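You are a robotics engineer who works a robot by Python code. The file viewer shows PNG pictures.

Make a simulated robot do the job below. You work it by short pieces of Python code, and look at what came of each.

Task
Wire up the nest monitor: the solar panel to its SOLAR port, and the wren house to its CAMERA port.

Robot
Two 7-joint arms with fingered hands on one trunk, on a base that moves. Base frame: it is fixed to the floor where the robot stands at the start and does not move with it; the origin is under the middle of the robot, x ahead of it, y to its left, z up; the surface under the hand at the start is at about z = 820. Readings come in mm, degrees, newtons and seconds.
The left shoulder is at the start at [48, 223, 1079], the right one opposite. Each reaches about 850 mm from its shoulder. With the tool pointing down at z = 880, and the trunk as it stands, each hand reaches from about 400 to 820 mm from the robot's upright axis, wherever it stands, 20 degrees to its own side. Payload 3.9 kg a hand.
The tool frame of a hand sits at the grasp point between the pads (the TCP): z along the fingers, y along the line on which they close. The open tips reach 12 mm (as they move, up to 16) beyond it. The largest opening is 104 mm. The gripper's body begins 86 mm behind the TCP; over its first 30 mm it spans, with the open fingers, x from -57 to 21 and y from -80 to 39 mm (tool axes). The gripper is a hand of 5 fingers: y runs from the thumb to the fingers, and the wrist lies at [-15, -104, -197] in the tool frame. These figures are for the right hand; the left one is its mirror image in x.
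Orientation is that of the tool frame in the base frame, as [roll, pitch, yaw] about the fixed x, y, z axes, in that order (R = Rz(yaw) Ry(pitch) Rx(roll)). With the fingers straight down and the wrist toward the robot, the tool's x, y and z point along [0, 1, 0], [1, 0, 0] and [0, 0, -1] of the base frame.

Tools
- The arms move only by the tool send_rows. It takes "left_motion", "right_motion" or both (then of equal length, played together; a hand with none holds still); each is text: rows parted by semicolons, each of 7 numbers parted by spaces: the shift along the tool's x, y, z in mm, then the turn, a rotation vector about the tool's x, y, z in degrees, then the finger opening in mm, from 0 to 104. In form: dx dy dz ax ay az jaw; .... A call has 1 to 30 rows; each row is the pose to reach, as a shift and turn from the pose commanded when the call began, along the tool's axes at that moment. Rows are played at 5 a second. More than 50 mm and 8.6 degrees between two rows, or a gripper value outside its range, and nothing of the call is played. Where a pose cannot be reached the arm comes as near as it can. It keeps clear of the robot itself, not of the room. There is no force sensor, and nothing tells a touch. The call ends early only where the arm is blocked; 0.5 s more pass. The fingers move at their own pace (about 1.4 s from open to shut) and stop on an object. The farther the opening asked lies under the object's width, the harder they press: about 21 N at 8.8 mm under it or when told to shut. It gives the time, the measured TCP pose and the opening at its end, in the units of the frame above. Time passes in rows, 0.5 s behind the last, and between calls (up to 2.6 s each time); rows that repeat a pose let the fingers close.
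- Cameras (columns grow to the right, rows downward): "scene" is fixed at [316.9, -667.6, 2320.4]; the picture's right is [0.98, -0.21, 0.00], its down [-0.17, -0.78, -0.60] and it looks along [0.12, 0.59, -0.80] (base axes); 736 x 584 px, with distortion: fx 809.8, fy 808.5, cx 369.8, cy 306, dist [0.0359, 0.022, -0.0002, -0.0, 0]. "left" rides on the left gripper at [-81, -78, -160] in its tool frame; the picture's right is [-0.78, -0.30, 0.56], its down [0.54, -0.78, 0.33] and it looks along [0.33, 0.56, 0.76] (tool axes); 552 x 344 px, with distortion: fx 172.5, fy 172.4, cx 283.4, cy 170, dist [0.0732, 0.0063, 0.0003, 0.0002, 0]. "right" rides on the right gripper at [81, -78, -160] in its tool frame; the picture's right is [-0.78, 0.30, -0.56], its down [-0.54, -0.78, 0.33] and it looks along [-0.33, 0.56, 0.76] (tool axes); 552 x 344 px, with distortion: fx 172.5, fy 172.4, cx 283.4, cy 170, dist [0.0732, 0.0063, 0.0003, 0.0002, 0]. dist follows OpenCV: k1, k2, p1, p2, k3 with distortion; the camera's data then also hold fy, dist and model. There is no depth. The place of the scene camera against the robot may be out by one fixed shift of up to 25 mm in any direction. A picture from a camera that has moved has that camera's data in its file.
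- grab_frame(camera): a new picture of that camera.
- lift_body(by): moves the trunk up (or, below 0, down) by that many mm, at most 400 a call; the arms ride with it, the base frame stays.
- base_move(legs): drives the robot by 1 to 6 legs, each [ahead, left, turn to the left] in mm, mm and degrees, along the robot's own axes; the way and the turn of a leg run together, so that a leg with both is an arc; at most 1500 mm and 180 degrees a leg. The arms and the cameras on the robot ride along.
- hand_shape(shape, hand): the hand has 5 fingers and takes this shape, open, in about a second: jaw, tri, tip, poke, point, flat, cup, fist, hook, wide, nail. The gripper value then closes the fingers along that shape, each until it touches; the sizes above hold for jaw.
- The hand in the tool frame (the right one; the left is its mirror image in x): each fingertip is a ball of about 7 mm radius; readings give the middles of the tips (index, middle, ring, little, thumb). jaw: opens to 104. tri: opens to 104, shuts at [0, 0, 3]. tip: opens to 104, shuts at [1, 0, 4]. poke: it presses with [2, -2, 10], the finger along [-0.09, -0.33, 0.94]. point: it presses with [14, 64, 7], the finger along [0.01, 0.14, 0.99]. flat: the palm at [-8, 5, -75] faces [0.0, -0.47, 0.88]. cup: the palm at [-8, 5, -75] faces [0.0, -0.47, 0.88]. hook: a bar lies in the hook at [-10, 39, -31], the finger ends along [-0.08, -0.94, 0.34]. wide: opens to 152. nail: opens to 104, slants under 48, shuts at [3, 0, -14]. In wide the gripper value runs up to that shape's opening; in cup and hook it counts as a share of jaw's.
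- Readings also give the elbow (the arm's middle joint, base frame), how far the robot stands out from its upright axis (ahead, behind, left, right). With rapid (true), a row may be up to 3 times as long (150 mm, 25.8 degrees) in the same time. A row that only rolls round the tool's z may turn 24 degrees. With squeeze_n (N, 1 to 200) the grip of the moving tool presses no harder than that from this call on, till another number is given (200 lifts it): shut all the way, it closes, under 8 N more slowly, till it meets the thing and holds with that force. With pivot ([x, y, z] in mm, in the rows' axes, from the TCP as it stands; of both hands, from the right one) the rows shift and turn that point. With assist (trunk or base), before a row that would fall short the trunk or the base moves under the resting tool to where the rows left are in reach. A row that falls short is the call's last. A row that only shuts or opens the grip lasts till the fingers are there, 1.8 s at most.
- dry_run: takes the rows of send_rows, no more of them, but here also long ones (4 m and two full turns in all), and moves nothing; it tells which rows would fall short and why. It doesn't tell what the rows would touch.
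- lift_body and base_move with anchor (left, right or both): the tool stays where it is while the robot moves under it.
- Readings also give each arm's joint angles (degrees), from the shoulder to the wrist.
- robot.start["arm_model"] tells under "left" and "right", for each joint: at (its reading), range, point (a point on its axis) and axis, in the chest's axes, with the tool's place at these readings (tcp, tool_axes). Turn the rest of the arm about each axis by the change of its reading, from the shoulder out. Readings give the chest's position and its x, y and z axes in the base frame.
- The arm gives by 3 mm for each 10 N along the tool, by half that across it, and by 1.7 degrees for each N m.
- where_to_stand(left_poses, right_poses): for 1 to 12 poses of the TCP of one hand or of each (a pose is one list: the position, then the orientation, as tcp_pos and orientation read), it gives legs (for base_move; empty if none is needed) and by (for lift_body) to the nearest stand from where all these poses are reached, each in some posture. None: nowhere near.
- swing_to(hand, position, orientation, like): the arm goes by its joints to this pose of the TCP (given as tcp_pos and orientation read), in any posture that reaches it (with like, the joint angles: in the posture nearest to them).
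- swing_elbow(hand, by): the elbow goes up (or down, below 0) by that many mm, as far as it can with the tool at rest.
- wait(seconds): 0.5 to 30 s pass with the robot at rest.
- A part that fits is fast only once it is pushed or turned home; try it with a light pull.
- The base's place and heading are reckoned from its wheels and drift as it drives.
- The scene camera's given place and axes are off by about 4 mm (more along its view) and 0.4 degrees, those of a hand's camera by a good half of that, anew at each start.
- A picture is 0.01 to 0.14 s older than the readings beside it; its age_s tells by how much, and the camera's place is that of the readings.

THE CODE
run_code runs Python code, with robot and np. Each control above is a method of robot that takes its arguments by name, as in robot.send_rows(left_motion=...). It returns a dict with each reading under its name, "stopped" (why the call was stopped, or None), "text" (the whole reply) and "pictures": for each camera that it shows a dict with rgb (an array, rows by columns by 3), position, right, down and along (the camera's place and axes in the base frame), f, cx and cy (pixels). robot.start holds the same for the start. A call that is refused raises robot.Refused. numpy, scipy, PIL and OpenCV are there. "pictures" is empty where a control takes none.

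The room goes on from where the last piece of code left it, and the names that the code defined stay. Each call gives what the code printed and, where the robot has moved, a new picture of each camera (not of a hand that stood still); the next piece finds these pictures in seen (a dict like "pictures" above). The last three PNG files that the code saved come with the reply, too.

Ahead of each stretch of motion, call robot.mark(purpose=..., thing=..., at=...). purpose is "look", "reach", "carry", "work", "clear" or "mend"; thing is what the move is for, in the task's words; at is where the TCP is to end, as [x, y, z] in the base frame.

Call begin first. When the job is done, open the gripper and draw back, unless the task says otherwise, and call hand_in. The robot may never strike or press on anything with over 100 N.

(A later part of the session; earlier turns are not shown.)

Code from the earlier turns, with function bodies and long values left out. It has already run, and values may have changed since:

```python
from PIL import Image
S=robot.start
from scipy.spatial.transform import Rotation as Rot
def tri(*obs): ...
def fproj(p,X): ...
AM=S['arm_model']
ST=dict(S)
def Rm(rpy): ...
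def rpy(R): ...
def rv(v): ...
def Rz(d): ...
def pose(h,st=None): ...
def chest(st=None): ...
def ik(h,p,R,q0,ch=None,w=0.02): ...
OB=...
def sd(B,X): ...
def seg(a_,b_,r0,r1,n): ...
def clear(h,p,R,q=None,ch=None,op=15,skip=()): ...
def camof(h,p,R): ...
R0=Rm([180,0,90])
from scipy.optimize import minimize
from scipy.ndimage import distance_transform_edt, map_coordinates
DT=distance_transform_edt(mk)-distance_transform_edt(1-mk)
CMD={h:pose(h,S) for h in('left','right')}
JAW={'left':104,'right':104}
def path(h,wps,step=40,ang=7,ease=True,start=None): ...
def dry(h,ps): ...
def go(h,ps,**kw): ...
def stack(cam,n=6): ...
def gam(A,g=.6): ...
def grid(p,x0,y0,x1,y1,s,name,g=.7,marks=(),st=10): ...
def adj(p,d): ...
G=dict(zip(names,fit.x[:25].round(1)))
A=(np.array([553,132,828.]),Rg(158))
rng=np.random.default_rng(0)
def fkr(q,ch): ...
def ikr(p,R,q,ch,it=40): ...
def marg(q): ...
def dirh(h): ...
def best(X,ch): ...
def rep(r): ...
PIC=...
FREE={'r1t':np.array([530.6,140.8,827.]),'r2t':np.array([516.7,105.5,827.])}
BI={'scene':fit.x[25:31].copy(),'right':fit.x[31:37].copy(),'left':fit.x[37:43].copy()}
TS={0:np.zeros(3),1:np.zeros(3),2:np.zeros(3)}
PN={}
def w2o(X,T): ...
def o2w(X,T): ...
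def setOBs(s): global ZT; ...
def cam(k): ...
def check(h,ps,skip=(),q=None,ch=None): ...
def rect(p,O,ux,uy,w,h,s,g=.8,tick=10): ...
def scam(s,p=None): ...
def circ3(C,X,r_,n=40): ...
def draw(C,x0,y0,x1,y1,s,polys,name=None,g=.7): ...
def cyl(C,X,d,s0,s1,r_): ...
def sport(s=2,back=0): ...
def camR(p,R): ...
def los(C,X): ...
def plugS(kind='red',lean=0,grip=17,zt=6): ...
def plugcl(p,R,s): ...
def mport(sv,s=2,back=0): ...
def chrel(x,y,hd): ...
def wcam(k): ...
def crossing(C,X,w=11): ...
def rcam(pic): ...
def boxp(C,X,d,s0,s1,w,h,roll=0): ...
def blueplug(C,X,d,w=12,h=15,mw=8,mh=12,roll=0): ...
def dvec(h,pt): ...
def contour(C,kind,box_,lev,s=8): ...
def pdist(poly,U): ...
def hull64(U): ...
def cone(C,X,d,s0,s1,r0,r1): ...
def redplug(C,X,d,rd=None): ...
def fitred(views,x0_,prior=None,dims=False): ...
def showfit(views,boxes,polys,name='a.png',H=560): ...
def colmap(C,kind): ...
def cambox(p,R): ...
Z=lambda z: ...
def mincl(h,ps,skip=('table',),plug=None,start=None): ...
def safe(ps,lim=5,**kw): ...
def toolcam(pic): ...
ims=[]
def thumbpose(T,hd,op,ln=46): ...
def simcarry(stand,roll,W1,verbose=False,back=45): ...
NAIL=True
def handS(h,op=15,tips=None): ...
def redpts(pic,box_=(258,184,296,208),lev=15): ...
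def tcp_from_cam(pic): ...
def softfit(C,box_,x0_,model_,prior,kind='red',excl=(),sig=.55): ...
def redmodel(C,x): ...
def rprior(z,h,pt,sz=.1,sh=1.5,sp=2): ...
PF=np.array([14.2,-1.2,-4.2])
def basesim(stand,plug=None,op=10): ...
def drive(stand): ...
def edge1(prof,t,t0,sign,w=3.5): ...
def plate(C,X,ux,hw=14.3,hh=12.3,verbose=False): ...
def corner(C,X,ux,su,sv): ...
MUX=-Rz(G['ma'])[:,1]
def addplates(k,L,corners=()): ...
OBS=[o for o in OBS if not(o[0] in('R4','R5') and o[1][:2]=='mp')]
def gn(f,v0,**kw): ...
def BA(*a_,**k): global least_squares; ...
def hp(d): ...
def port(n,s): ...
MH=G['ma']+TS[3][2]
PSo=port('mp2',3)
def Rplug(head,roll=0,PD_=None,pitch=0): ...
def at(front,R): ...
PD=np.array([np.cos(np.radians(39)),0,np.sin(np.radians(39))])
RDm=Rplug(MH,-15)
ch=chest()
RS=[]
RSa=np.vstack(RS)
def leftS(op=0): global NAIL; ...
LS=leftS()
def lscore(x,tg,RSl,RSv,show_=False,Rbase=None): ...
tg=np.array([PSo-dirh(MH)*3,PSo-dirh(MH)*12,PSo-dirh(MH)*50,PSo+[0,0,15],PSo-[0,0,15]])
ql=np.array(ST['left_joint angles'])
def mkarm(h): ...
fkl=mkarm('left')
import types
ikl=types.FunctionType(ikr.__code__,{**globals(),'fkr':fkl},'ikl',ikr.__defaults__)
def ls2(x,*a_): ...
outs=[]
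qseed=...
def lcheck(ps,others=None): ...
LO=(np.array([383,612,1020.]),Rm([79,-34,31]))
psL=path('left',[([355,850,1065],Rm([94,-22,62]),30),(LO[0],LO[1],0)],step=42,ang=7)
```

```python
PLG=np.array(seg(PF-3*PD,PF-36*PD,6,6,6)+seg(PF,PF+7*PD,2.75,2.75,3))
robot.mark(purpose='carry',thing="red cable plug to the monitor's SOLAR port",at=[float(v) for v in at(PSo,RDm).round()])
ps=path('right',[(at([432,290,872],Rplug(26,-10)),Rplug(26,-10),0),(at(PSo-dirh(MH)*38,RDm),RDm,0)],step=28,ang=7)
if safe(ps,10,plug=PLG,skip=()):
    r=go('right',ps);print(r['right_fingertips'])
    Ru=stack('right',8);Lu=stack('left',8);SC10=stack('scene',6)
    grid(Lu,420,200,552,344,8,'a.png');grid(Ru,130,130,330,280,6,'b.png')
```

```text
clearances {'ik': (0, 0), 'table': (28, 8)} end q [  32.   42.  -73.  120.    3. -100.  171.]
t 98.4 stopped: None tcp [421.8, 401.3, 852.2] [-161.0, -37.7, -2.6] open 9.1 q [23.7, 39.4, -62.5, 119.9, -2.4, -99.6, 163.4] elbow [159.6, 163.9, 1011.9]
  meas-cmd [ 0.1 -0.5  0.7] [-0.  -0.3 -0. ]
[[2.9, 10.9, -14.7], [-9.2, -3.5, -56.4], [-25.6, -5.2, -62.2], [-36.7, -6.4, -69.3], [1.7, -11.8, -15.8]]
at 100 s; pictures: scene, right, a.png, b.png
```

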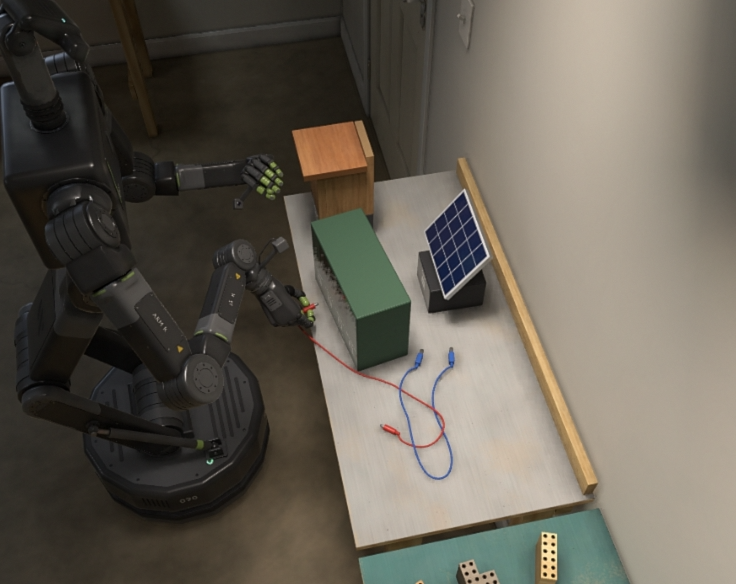

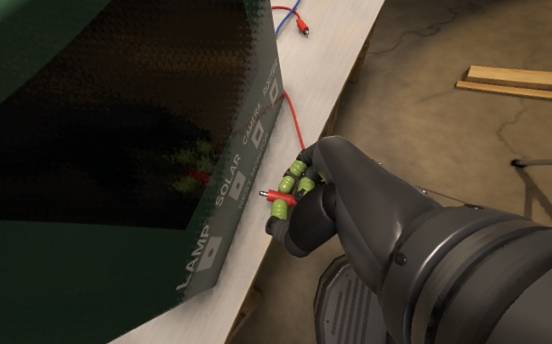

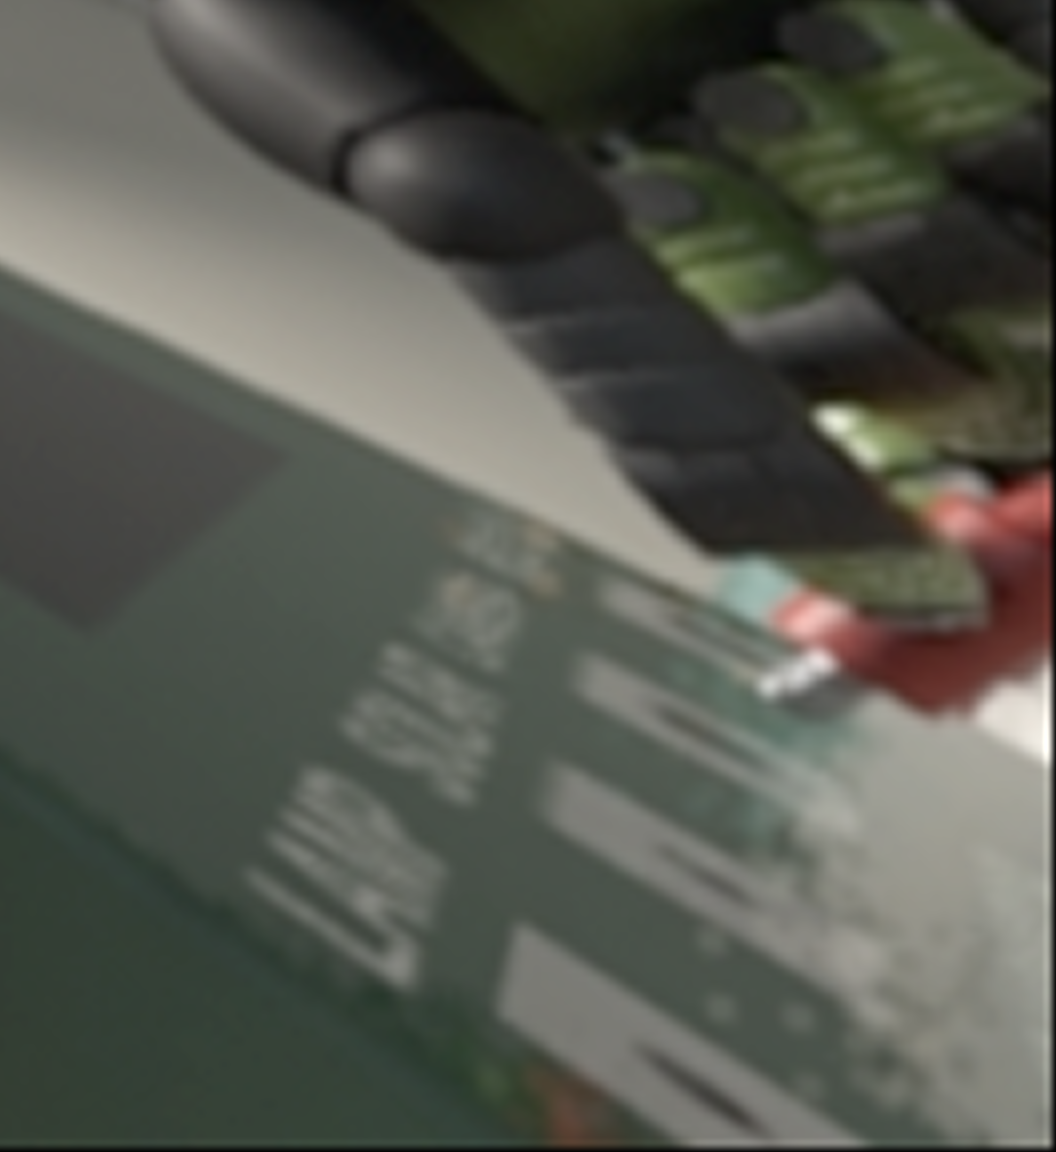

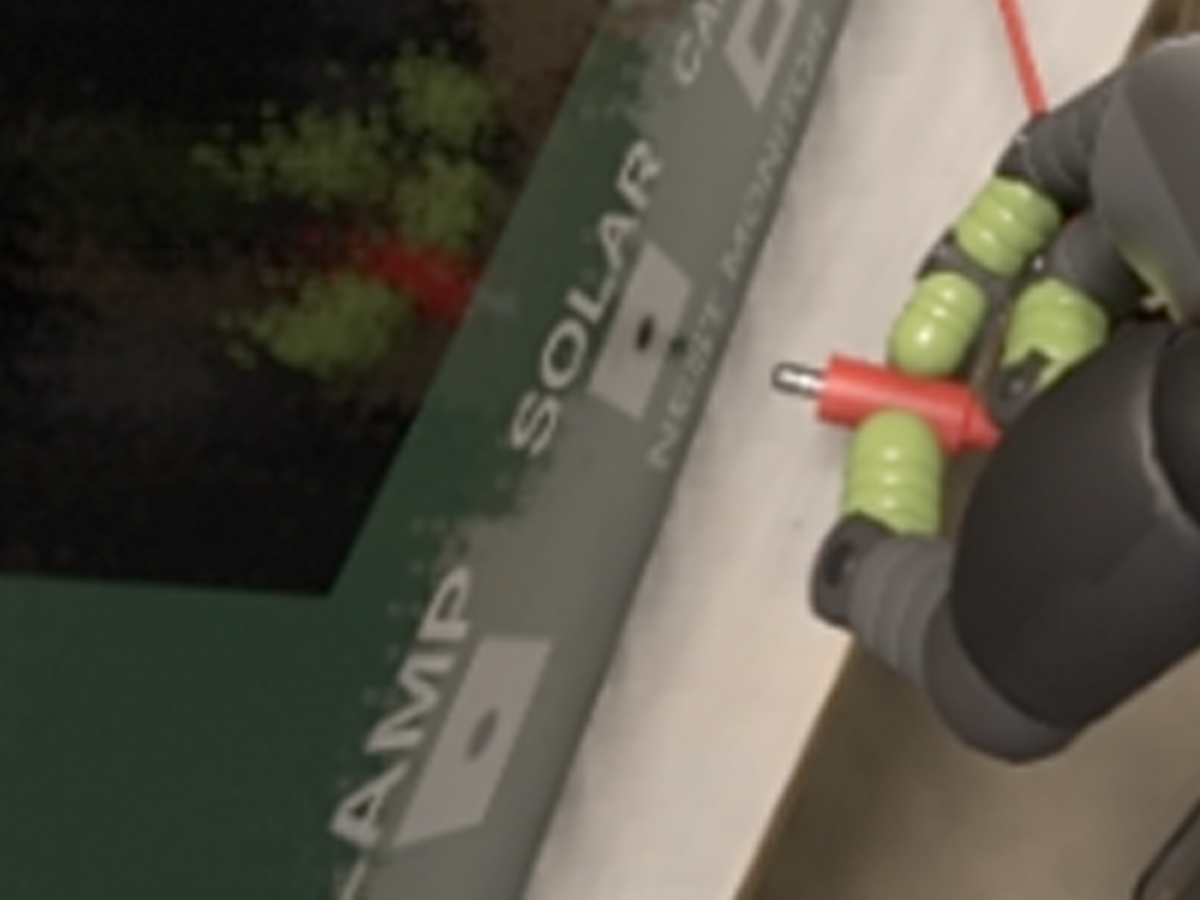

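```python
PIC['Ru']=(Ru,'right',3);PIC['Lu']=(Lu,'left',3)
addplates('Ru',['mp1','mp2','mp3'],['sc0','sc1'])
Image.fromarray(np.vstack([rect(wcam(k),FREE['mp2'],MUX,[0,0,1],(-110,170),(-35,60),4.4,g=.6) for k in('Ru','Lu')])).save('a.png')
```

```text
plate [481.1 357.3 865.8] 27.21 23.37
plate [469.8 423.5 865.7] 27.69 23.33
plate [458.5 490.  865.6] 27.61 23.72
sc0 [489.4 308.4 915.8]
sc1 [461.4 472.7 915.6]
at 100 s; pictures: a.png
```

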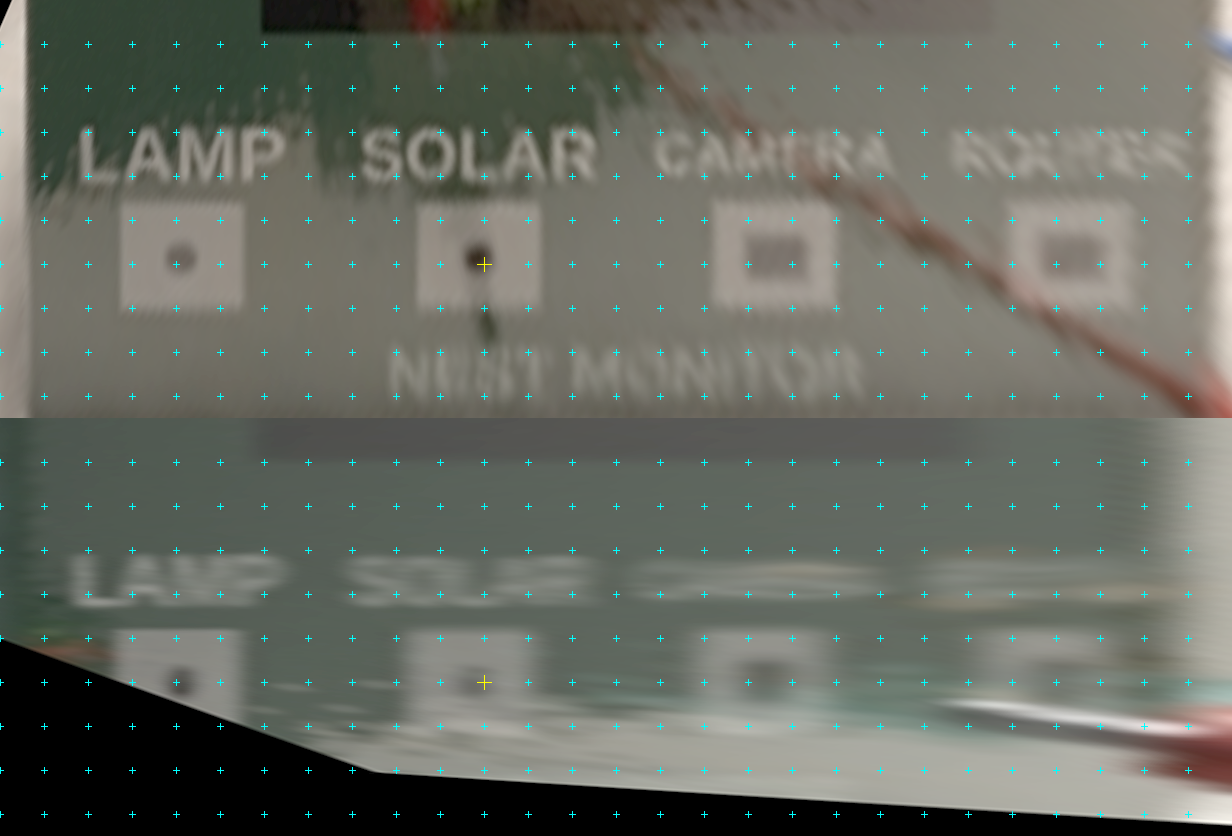

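```python
def facept(k,O,ux,u,v): return tuple(fproj(wcam(k),(np.array(O)+ux*u+[0,0,v])[None])[0])
O_=FREE['mp2'].copy()
for n,px,py in(('mp3',181,682.5),('mp2',472,682),('mp1',762,681.5)): OBS.append(('Lu',n,facept('Lu',O_,MUX,px/4.4-110,60-(py-418)/4.4),.35))
OBS.append(('Lu','sc1',facept('Lu',O_,MUX,250/4.4-110,60-(460-418)/4.4),.5));OBS.append(('Lu','sc0',facept('Lu',O_,MUX,975/4.4-110,60-(461-418)/4.4),.6))
BA(quiet=True);setOBs(3);MH=G['ma']+TS[3][2];PSo=port('mp2',3);print(PSo,MH)
def views2(O,hd,CR,CL,name='a.png',w=(-75,15),s=8,Cs=None):
    d=dirh(hd);n=dirh(hd+90);ims=[rect(CR,O,d,n,w,(-25,25),s,g=.7)]
    if CL is not None: ims.append(rect(CL,O,d,[0,0,1],w,(-25,25),s,g=.7))
    if Cs is not None: ims.append(rect(Cs,O,d,n,w,(-25,25),s,g=.7))
    Image.fromarray(np.vstack(ims)).save(name)
views2(PSo,MH,cam('Ru'),cam('Lu'),Cs=scam(3,SC10))
pu,Ru_=tcp_from_cam(Ru);print(pu-CMD['right'][0],cam('Ru')['position']-PSo)
```

```text
bias {'scene': [13.52, 1.1, 4.3, 0.14, -0.08, -0.08], 'right': [2.78, 2.54, -1.07, -0.03, -0.09, 0.35], 'left': [0.12, 1.84, 2.23, 0.12, -0.04, 0.21]}
T {0: [0.0, 0.0, 0.0], 1: [-4.5, -12.2, -0.22], 2: [-3.55, -12.45, -0.35], 3: [-2.01, -15.23, -0.29]}
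{'mp0': [493.0, 288.1, 863.5], 'mp1': [481.6, 355.3, 863.5], 'mp2': [470.1, 422.4, 863.5], 'mp3': [458.7, 489.6, 863.5], 'sc0': [490.0, 305.5, 914.0], 'sc1': [461.7, 472.1, 914.3]}
out []
pn {'R10': [0.1, -0.2, -0.2, -0.0, -0.0, 0.0], 'R7': [0.1, 0.4, 0.1, 0.0, -0.0, -0.1], 'Rt': [-0.3, -0.2, -0.1, -0.0, 0.0, -0.0], 'Ru': [0.3, -0.1, 0.1, -0.0, -0.0, 0.0], 'Lu': [-0.0, -0.0, -0.0, -0.0, -0.0, 0.0]}
[468.2 407.9 863.5] 9.370077773910213
[1.3 0.9 0. ] [-91.3  19.4 176.5]
at 100 s; pictures: a.png
```

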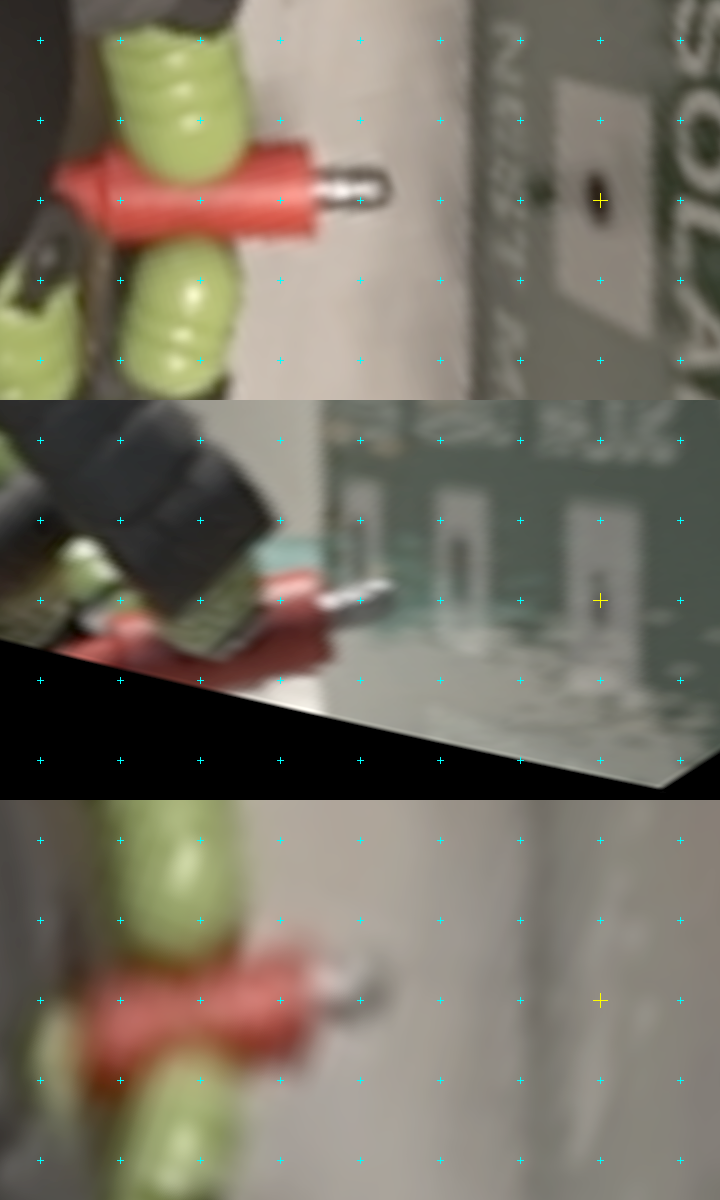

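```python
def pick2(O,hd,CR,CL,top,side,w0=-75,s=8):
    d=dirh(hd);n=dirh(hd+90)
    a_=O+d*(top[0]/s+w0)+n*(25-top[1]/s);b_=O+d*(side[0]/s+w0)+Z(25-(side[1]-50*s)/s)
    return tri((CR,fproj(CR,a_[None])[0]),(CL,fproj(CL,b_[None])[0]))
CR,CL=cam('Ru'),cam('Lu')
Xt,e1_=pick2(PSo,MH,CR,CL,(392,189),(393,597));Xf,e2_=pick2(PSo,MH,CR,CL,(313,190),(325.5,614.5));Xr,e3_=pick2(PSo,MH,CR,CL,(108,198),(132,664))
loc=lambda X,O=None,hd=None:(Rz(-(MH if hd is None else hd))@(X-(PSo if O is None else O))).round(2)
print(loc(Xt),e1_,loc(Xf),e2_,loc(Xr),e3_)
d=(Xt-Xr)/np.linalg.norm(Xt-Xr);Xf2=Xr+d*((Xf-Xr)@d);print(hp(d),np.linalg.norm(Xt-Xf2),np.linalg.norm(Xr-Xf2))
showfit([(CR,[]),(CL,[])],[(250,178,305,215),(500,245,552,300)],[redplug(C,Xf2,d,[5.8,25]) for C in(CR,CL)],'a.png',520)
```

```text
[-26.2   1.5   0.5] [0.0, 0.0] [-34.9   1.   -1.8] [0.4, 0.4] [-59.3  -1.2  -8.2] [1.0, 1.0]
(np.float64(13.988643082093574), np.float64(14.650977801711234)) 9.04408271528297 25.314380652072465
at 100 s; pictures: a.png
```

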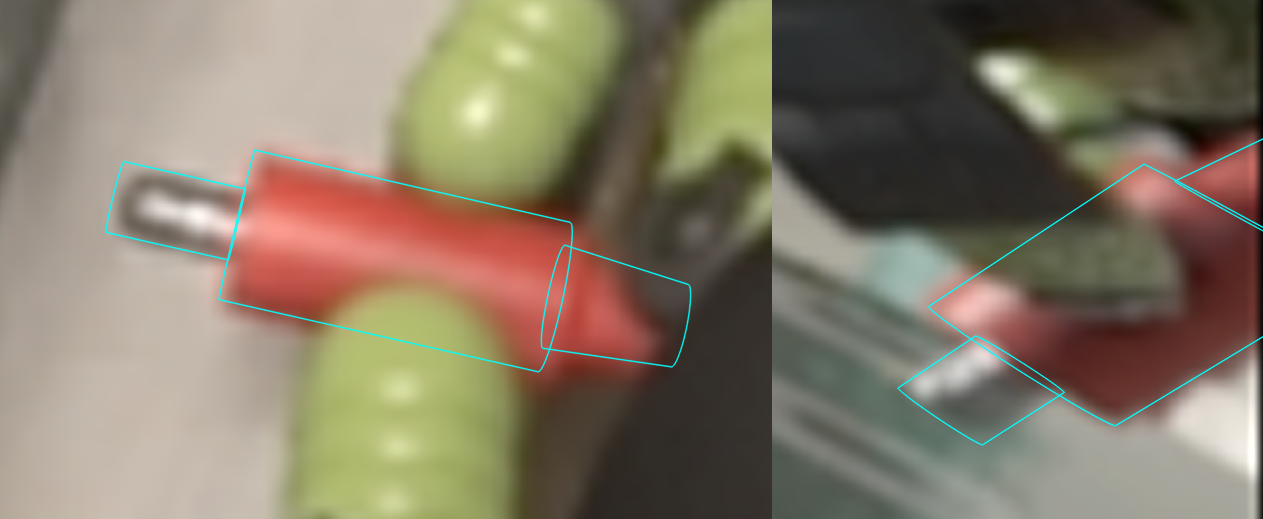

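```python
def setplug(Xt,d,L=9.0):
    global PF,PD,PLG
    p,R=CMD['right'];PF=R.T@(Xt-d*L-p);PD=R.T@d;PLG=np.array(seg(PF-3*PD,PF-36*PD,6,6,6)+seg(PF,PF+(L-2.5)*PD,2.75,2.75,3));print('PF',PF,'PD lean',np.degrees(np.arctan2(PD[2],PD[0])).round(1),'yaw',np.degrees(np.arcsin(PD[1])).round(1))
setplug(Xt,dvec(MH+3.7,14.5))
RDm=Rplug(MH,-15)
ps=path('right',[(at(PSo-dirh(MH)*24,RDm),RDm,0),(at(PSo-dirh(MH)*13.5,RDm),RDm,0)],step=6,ang=5)
print('seated',clear('right',at(PSo,RDm),RDm,op=10),cambox(at(PSo,RDm),RDm))
if safe(ps,3,plug=PLG,skip=()):
    r=go('right',ps);print(r['right_fingertips'])
    Rv=stack('right',6);Lv=stack('left',8);CL=adj(Lv,BI['left']+PN['Lu'])
    views2(PSo,MH,rcam(Rv),CL,w=(-50,15),s=11);print(rcam(Rv)['position']-PSo,tcp_from_cam(Rv)[0]-CMD['right'][0],Lv['position']-Lu['position'])
```

```text
PF [15.7 -2.  -0.2] PD lean 25.9 yaw -7.3
seated {'table': (33, 0), 'mon': (10, 8)} {'mon': 25.2}
clearances {'table': (28, 0), 'ik': (0, 0), 'plug-mon': (5.5, 5), 'mon': (24, 5)} end q [  31.   33.  -57.  112.   14. -110.  155.]
t 101.9 stopped: None tcp [442.2, 405.1, 856.5] [-163.9, -22.8, -4.6] open 7.9 q [28.4, 31.4, -52.7, 112.0, 11.3, -110.8, 151.4] elbow [194.8, 201.4, 1003.7]
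  meas-cmd [ 1.5  0.1 -0.2] [-0.1  0.3  0. ]
[[2.8, 11.3, -13.1], [-8.6, -3.7, -54.0], [-24.8, -6.4, -60.5], [-36.5, -6.8, -67.8], [3.6, -11.8, -15.7]]
[-21.8  29.6 185.5] [ 0.4  1.  -0.7] [ 0.2  0.1 -0.1]
at 104 s; pictures: scene, right, a.png
```

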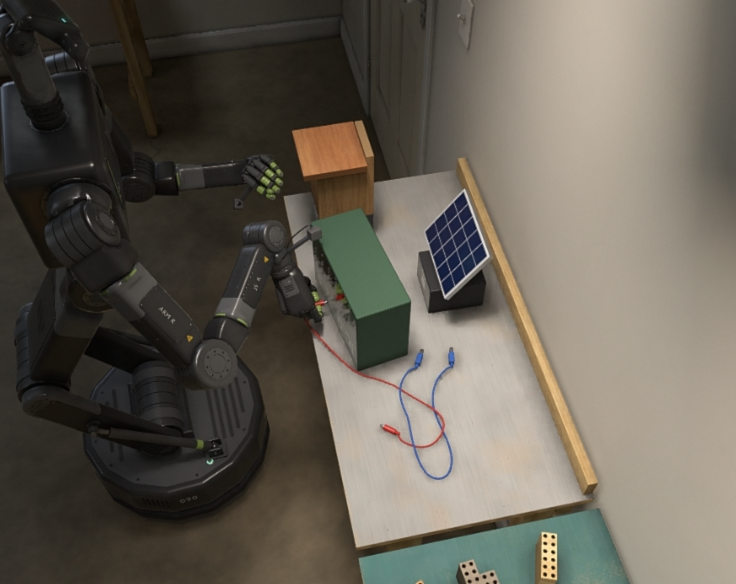

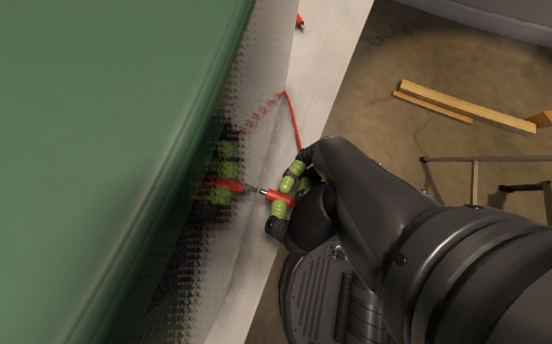

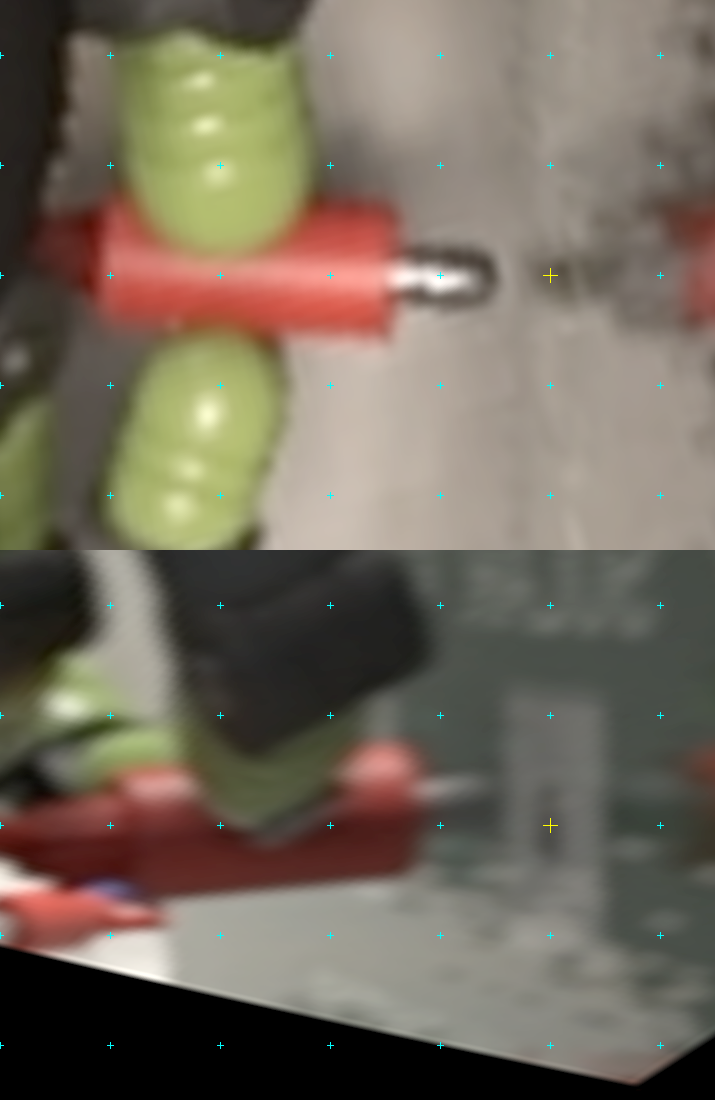

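```python
dM=dirh(MH);nM=dirh(MH+90)
setplug(PSo-4.7*dM-0.4*nM+Z(2.1),dvec(MH-1.5,4.5))
RDm=Rplug(MH,-15,pitch=0.5)
robot.mark(purpose='work',thing="red cable plug into the monitor's SOLAR port",at=[float(v) for v in at(PSo,RDm).round()])
ps=[(at(PSo-dM*b_,RDm),RDm,0) for b_ in(12.5,10.5)]
print(mincl('right',ps,skip=()),clear('right',at(PSo,RDm),RDm,op=10),cambox(at(PSo,RDm),RDm),dry('right',ps+[(at(PSo+dM*5,RDm),RDm,0)])[:100])
r=go('right',ps);print(r['right_fingertips'])
def look2(O,hd,lk='Lu',n=5,w=(-50,15),name='a.png'):
    global Rv,Lv
    Rv=stack('right',n);Lv=stack('left',n+2);views2(O,hd,rcam(Rv),adj(Lv,BI['left']+PN[lk]),w=w,s=11,name=name);print('cam-cmd in port frame',(Rz(-hd)@(tcp_from_cam(Rv)[0]-CMD['right'][0])).round(2))
look2(PSo,MH)
```

```text
PF [16.1 -2.2 -1.5] PD lean 21.1 yaw -7.0
clearances {'table': (37, 0), 'mon': (22, 1), 'ik': (0, 0)} end q [  30.   31.  -52.  110.   15. -112.  148.]
{'table': (37, 0), 'mon': (22, 1), 'ik': (0, 0)} {'table': (33, 0), 'mon': (10, 8)} {'mon': 23.6} every row is in reach
right fingertips at the last pose, as now bent (base frame): [[459.0, 395.0, 8
t 104.6 stopped: None tcp [444.4, 406.3, 855.0] [-164.0, -19.0, -3.2] open 8.4 q [29.7, 30.8, -51.6, 110.2, 14.9, -111.7, 148.1] elbow [196.3, 206.3, 1006.1]
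  meas-cmd [ 1.1  1.1 -1.3] [ 0.2  0.1 -0.1]
[[4.5, 9.9, -14.0], [-8.6, -3.7, -54.0], [-24.8, -6.4, -60.5], [-36.5, -6.8, -67.8], [2.3, -11.9, -15.3]]
cam-cmd in port frame [-0.1 -0.1 -0.1]
at 105 s; pictures: scene, right, a.png
```

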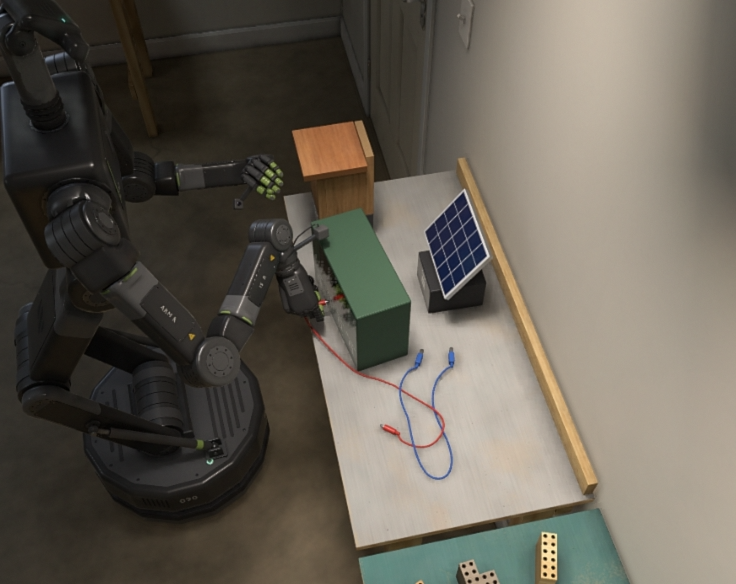

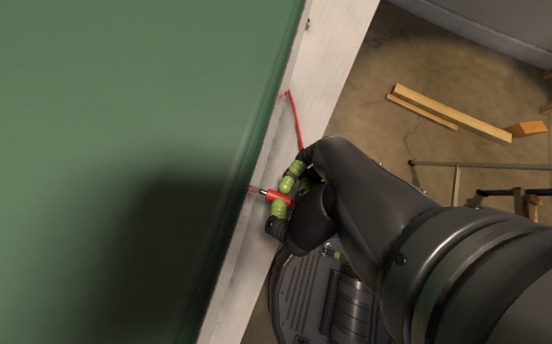

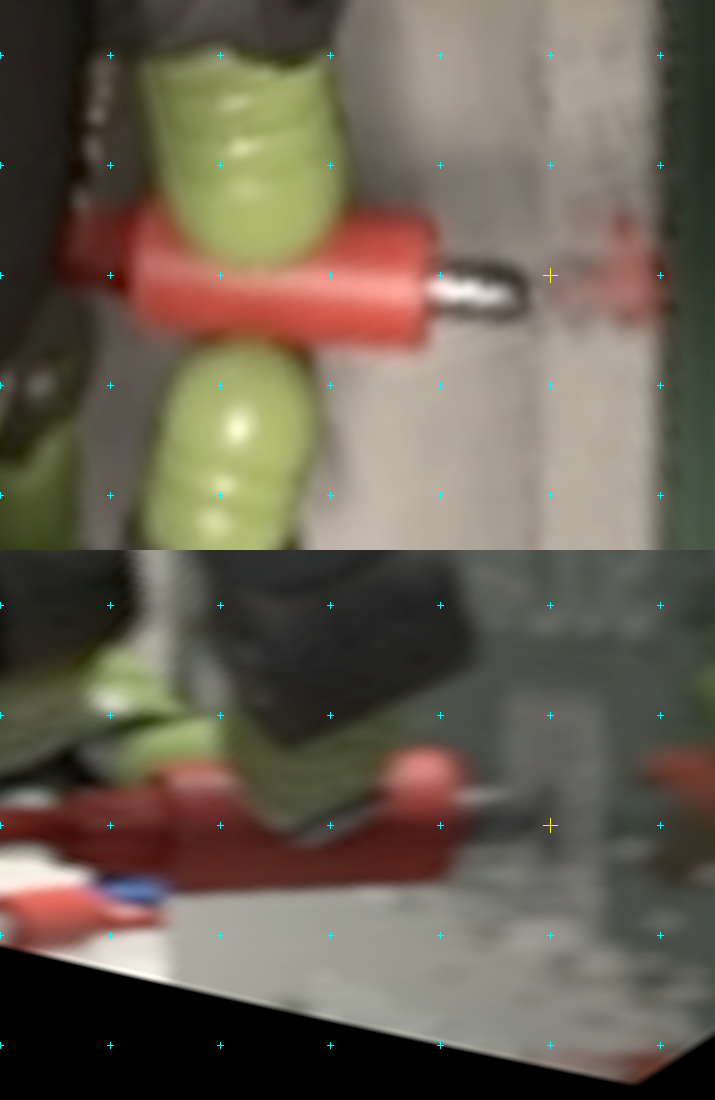

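```python
import inspect
np.set_printoptions(precision=2,suppress=True)
look2(PSo,MH,w=(-40,15))
Image.fromarray(Rv['rgb']).resize((1104,688),Image.LANCZOS).save('b.png')
Image.fromarray(Lv['rgb']).resize((1104,688),Image.LANCZOS).save('c.png')
p,R=CMD['right'];print(Rz(-MH)@(p+R@(PF+9*PD)-PSo), hp(R@PD))
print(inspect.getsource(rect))
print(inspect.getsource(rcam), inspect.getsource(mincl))
```

```text
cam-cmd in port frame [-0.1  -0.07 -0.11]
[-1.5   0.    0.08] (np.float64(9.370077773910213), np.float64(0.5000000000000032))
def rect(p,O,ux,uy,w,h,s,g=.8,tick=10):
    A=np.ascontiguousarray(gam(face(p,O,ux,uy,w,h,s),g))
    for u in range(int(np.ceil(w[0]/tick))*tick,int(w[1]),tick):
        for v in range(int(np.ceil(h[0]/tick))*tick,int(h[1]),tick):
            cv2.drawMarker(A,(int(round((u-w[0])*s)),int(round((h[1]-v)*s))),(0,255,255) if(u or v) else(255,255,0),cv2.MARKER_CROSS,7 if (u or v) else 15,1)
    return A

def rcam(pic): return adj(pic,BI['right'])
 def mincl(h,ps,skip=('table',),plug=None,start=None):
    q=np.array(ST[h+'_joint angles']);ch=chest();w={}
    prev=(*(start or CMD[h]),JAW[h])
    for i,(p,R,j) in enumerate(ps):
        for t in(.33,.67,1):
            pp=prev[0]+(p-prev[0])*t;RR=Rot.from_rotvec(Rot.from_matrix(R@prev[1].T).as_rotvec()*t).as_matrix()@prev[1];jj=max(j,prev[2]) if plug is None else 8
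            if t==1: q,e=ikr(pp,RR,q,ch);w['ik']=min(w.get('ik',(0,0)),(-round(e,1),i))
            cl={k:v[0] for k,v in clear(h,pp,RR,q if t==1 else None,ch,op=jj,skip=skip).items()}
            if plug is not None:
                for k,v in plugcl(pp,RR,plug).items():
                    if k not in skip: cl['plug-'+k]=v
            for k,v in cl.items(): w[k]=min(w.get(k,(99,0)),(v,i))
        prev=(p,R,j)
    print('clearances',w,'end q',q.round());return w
at 105 s; pictures: a.png, b.png, c.png
```

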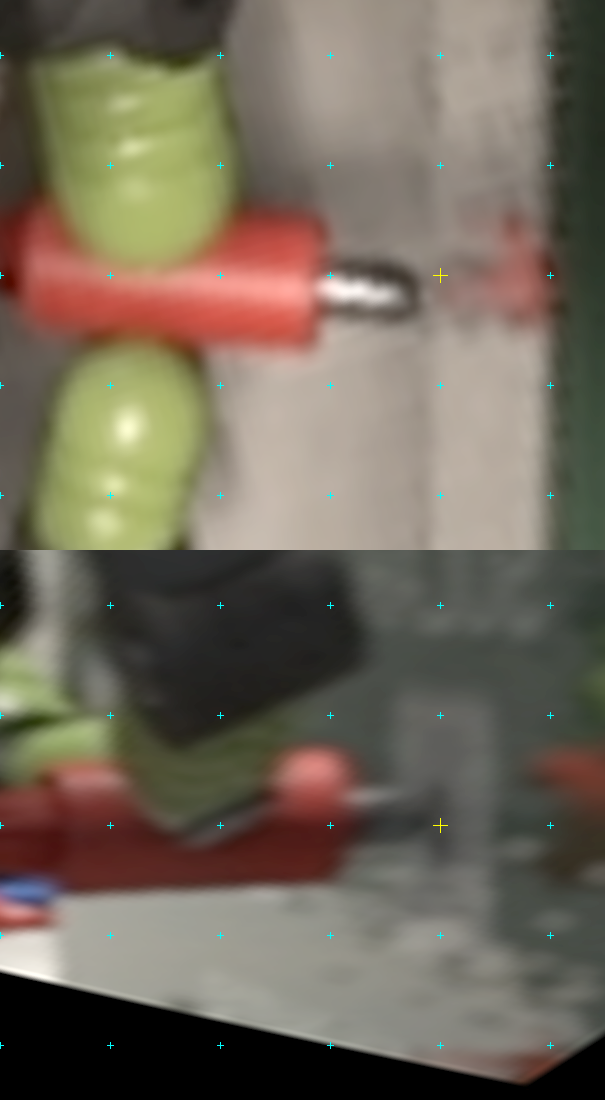

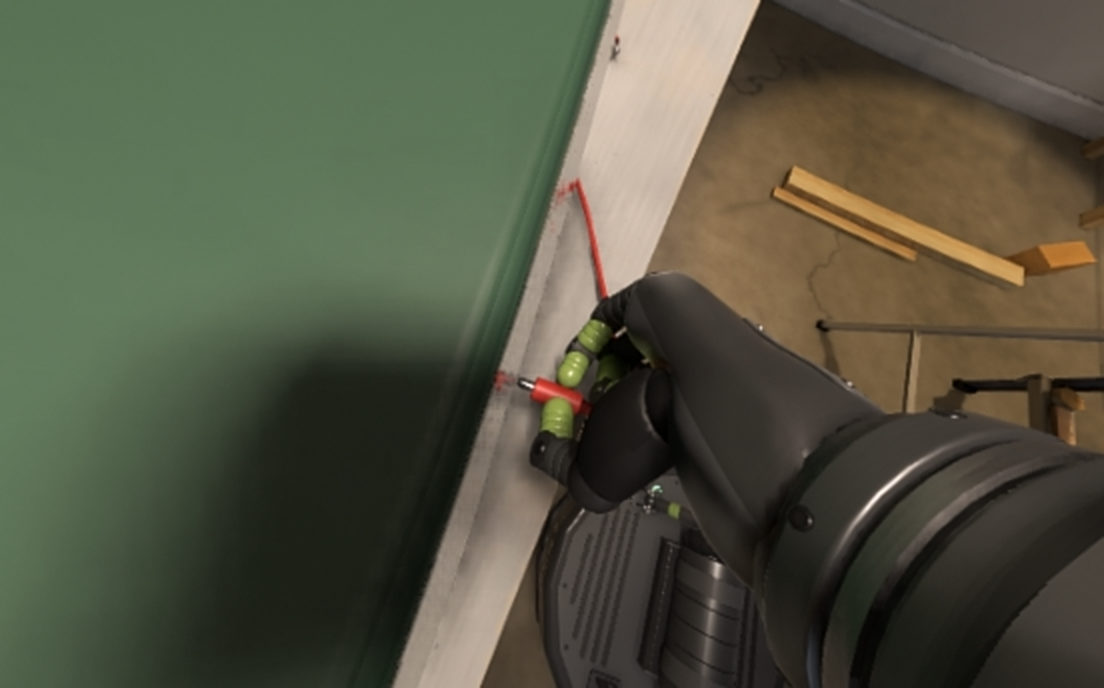

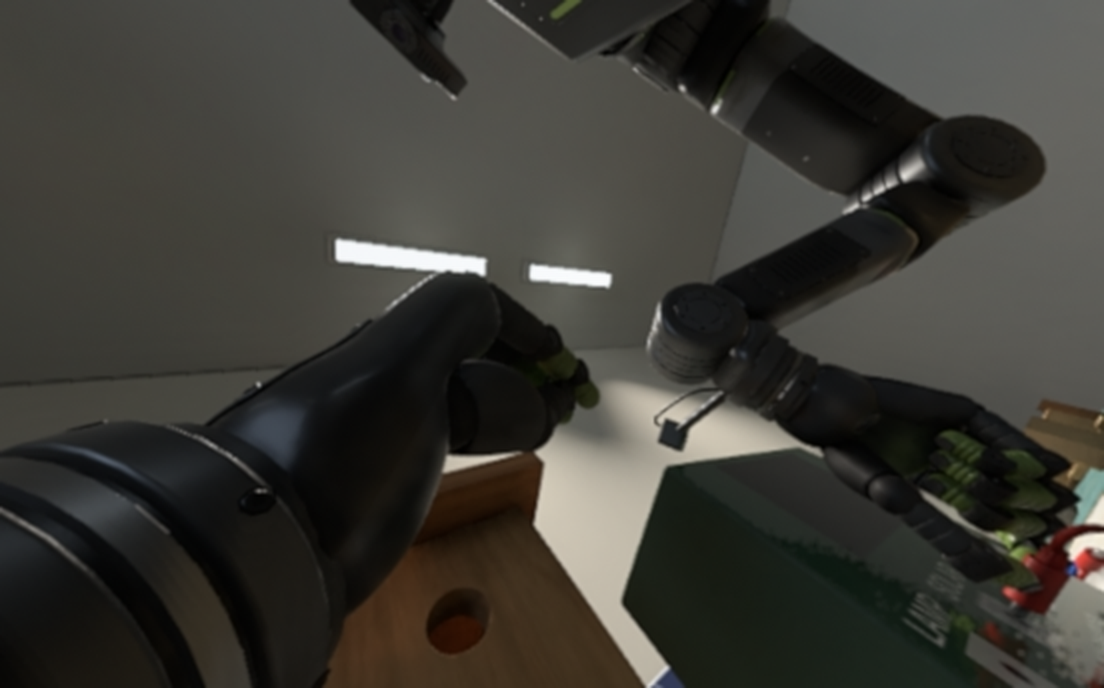

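```python
setplug(PSo-2*dM-1.5*nM+Z(.9), dvec(MH-3,2.3))
Ri=Rplug(MH,-15,pitch=0)
def tipat(X,R,L=9.): return np.array(X)-R@(PF+L*PD)
ps=[(tipat(PSo-1.5*dM,Ri),Ri,0)]*2+[(tipat(PSo+s*dM,Ri),Ri,0) for s in(0.3,2,4)]
print([x[0] for x in ps],rpy(Ri))
ok=safe(ps,lim=3,skip=('table',))
print(ok)
```

```text
PF [16.06 -1.28 -2.39] PD lean 18.6 yaw -4.6
[array([443.28, 405.56, 856.34]), array([443.28, 405.56, 856.34]), array([445.06, 405.85, 856.34]), array([446.73, 406.13, 856.34]), array([448.71, 406.46, 856.34])] [-164.37  -16.76    0.05]
clearances {'mon': (16, 4), 'ik': (0, 0)} end q [  31.   31.  -52.  108.   17. -111.  144.]
True
at 105 s; pictures: scene
```

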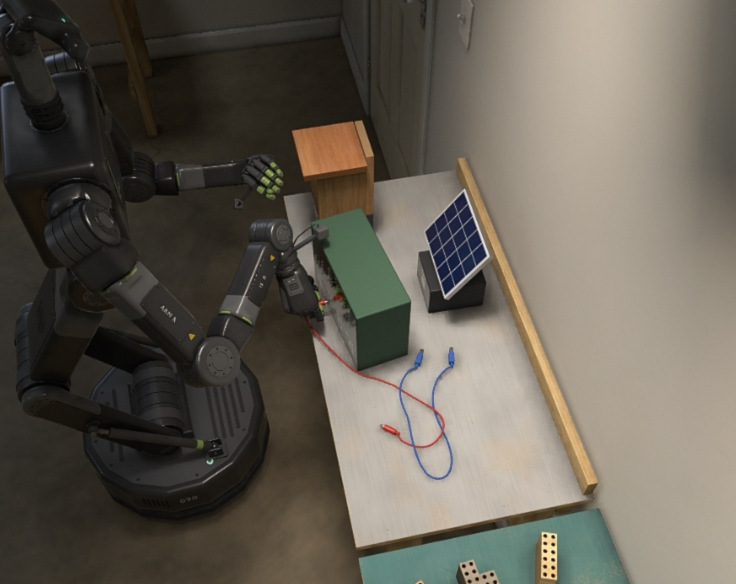

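```python
robot.mark(purpose='work',thing='red plug into the SOLAR port of the monitor',at=[float(v) for v in tipat(PSo+9*dM,Ri)])
r=go('right',ps)
look2(PSo,MH,w=(-40,15))
```

```text
t 106.1 stopped: None tcp [448.8, 406.9, 856.6] [-164.2, -16.6, -0.1] open 7.3 q [31.2, 30.8, -51.3, 108.5, 17.3, -111.1, 144.0] elbow [205.2, 208.2, 1011.4]
  meas-cmd [0.09 0.44 0.26] [ 0.16  0.16 -0.1 ]
cam-cmd in port frame [-0.09 -0.02  0.  ]
at 106 s; pictures: scene, right, a.png
```

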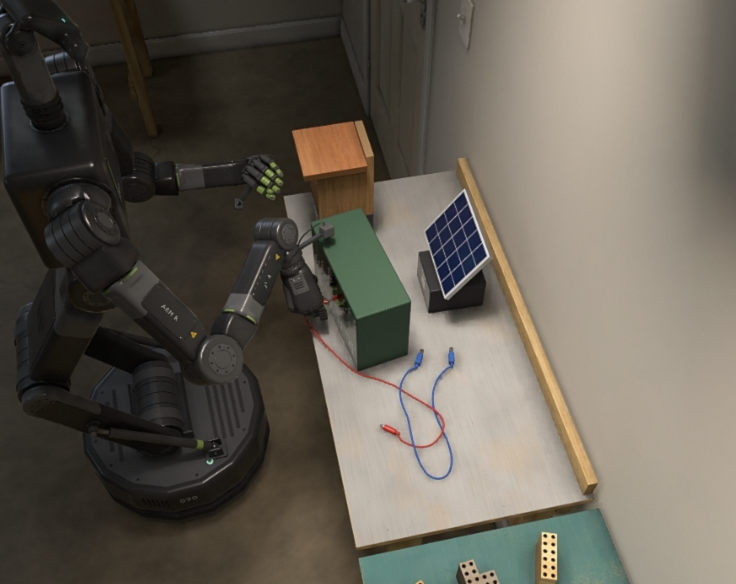

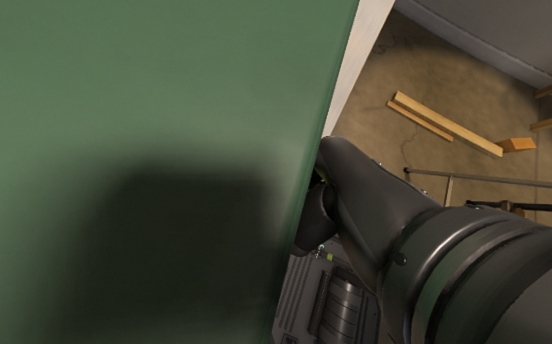

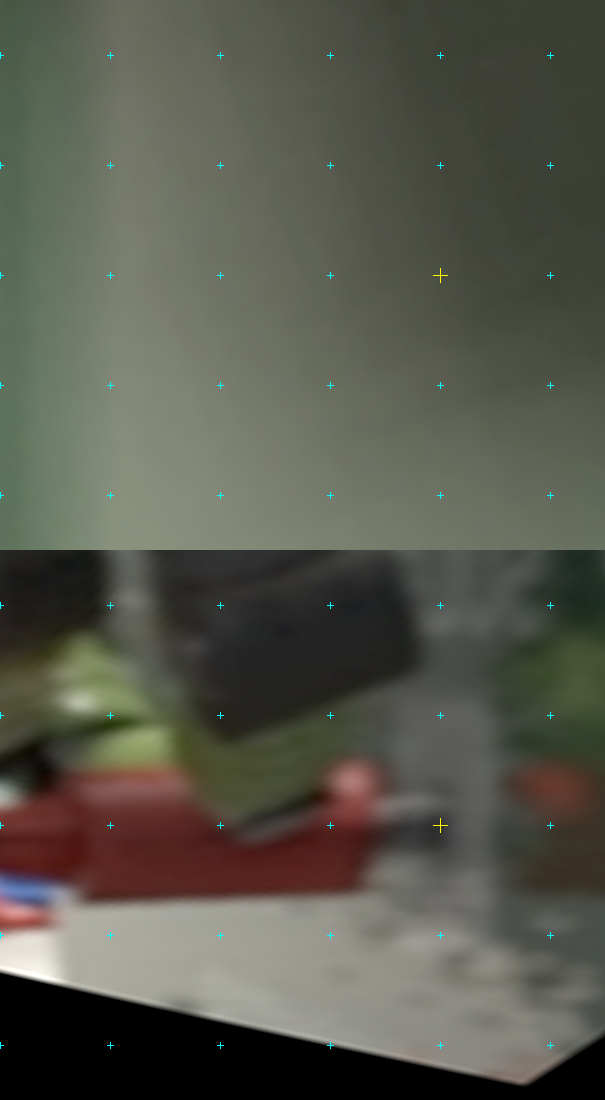

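```python
Lv1=Lv
Lv2=stack('left',12)
CL=adj(Lv2,BI['left']+PN['Lu'])
print(CL['position'] if isinstance(CL,dict) else CL)
ims=[rect(adj(PIC['Lu'],BI['left']+PN['Lu']),PSo,dM,[0,0,1],(-45,25),(-18,18),12,g=.6),rect(CL,PSo,dM,[0,0,1],(-45,25),(-18,18),12,g=.6)]
Image.fromarray(np.vstack(ims)).save('a.png')
A=Lv2['rgb'][230:344,440:552];Image.fromarray(gam(A,.6)).resize((112*8,114*8),Image.BICUBIC).save('b.png')
S=stack('scene',6);A=S['rgb'][270:340,290:370];Image.fromarray(gam(A,.7)).resize((80*12,70*12),Image.BICUBIC).save('c.png')
print(ST['right_opening'] if 'right_opening' in ST else ST.keys())
```

```text
[307.79 728.37 885.91]
Traceback (most recent call last):
  File "code97", line 5, in <module>
    ims=[rect(adj(PIC['Lu'],BI['left']+PN['Lu']),PSo,dM,[0,0,1],(-45,25),(-18,18),12,g=.6),rect(CL,PSo,dM,[0,0,1],(-45,25),(-18,18),12,g=.6)]
              ~~~^^^^^^^^^^^^^^^^^^^^^^^^^^^^^^^
  File "code13", line 5, in adj
    q=dict(p);R=Rc(p);q['position']=np.array(p['position'])+R.T@d[:3];R2=rv(d[3:])@R
ValueError: dictionary update sequence element #0 has length 12; 2 is required
at 106 s; pictures: none, as the robot has not moved
```

```python
print(type(PIC['Lu']),[type(x) for x in PIC['Lu']])
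L0=[x for x in PIC['Lu'] if isinstance(x,dict)][0]
ims=[rect(adj(L0,BI['left']+PN['Lu']),PSo,dM,[0,0,1],(-45,25),(-18,18),12,g=.6),rect(CL,PSo,dM,[0,0,1],(-45,25),(-18,18),12,g=.6)]
Image.fromarray(np.vstack(ims)).save('a.png')
A=Lv2['rgb'][230:344,440:552];Image.fromarray(gam(A,.6)).resize((112*8,114*8),Image.BICUBIC).save('b.png')
S=stack('scene',6);A=S['rgb'][270:340,290:370];Image.fromarray(gam(A,.7)).resize((80*12,70*12),Image.BICUBIC).save('c.png')
print(list(ST.keys()))
```

```text
<class 'tuple'> [<class 'dict'>, <class 'str'>, <class 'int'>]
['stopped', 'text', 'time_s', 'left_tcp_pos', 'left_orientation', 'left_opening', 'left_shape', 'left_fingertips', 'left_joint angles', 'left_elbow', 'right_tcp_pos', 'right_orientation', 'right_opening', 'right_shape', 'right_fingertips', 'right_joint angles', 'right_elbow', 'trunk travel left (down, up)', 'robot x, y, heading', 'stands out', 'chest position', 'chest axes', 'pictures', 'arm_model', "left joints allow a turn about the tool's z of", "right joints allow a turn about the tool's z of"]
at 106 s; pictures: a.png, b.png, c.png
```

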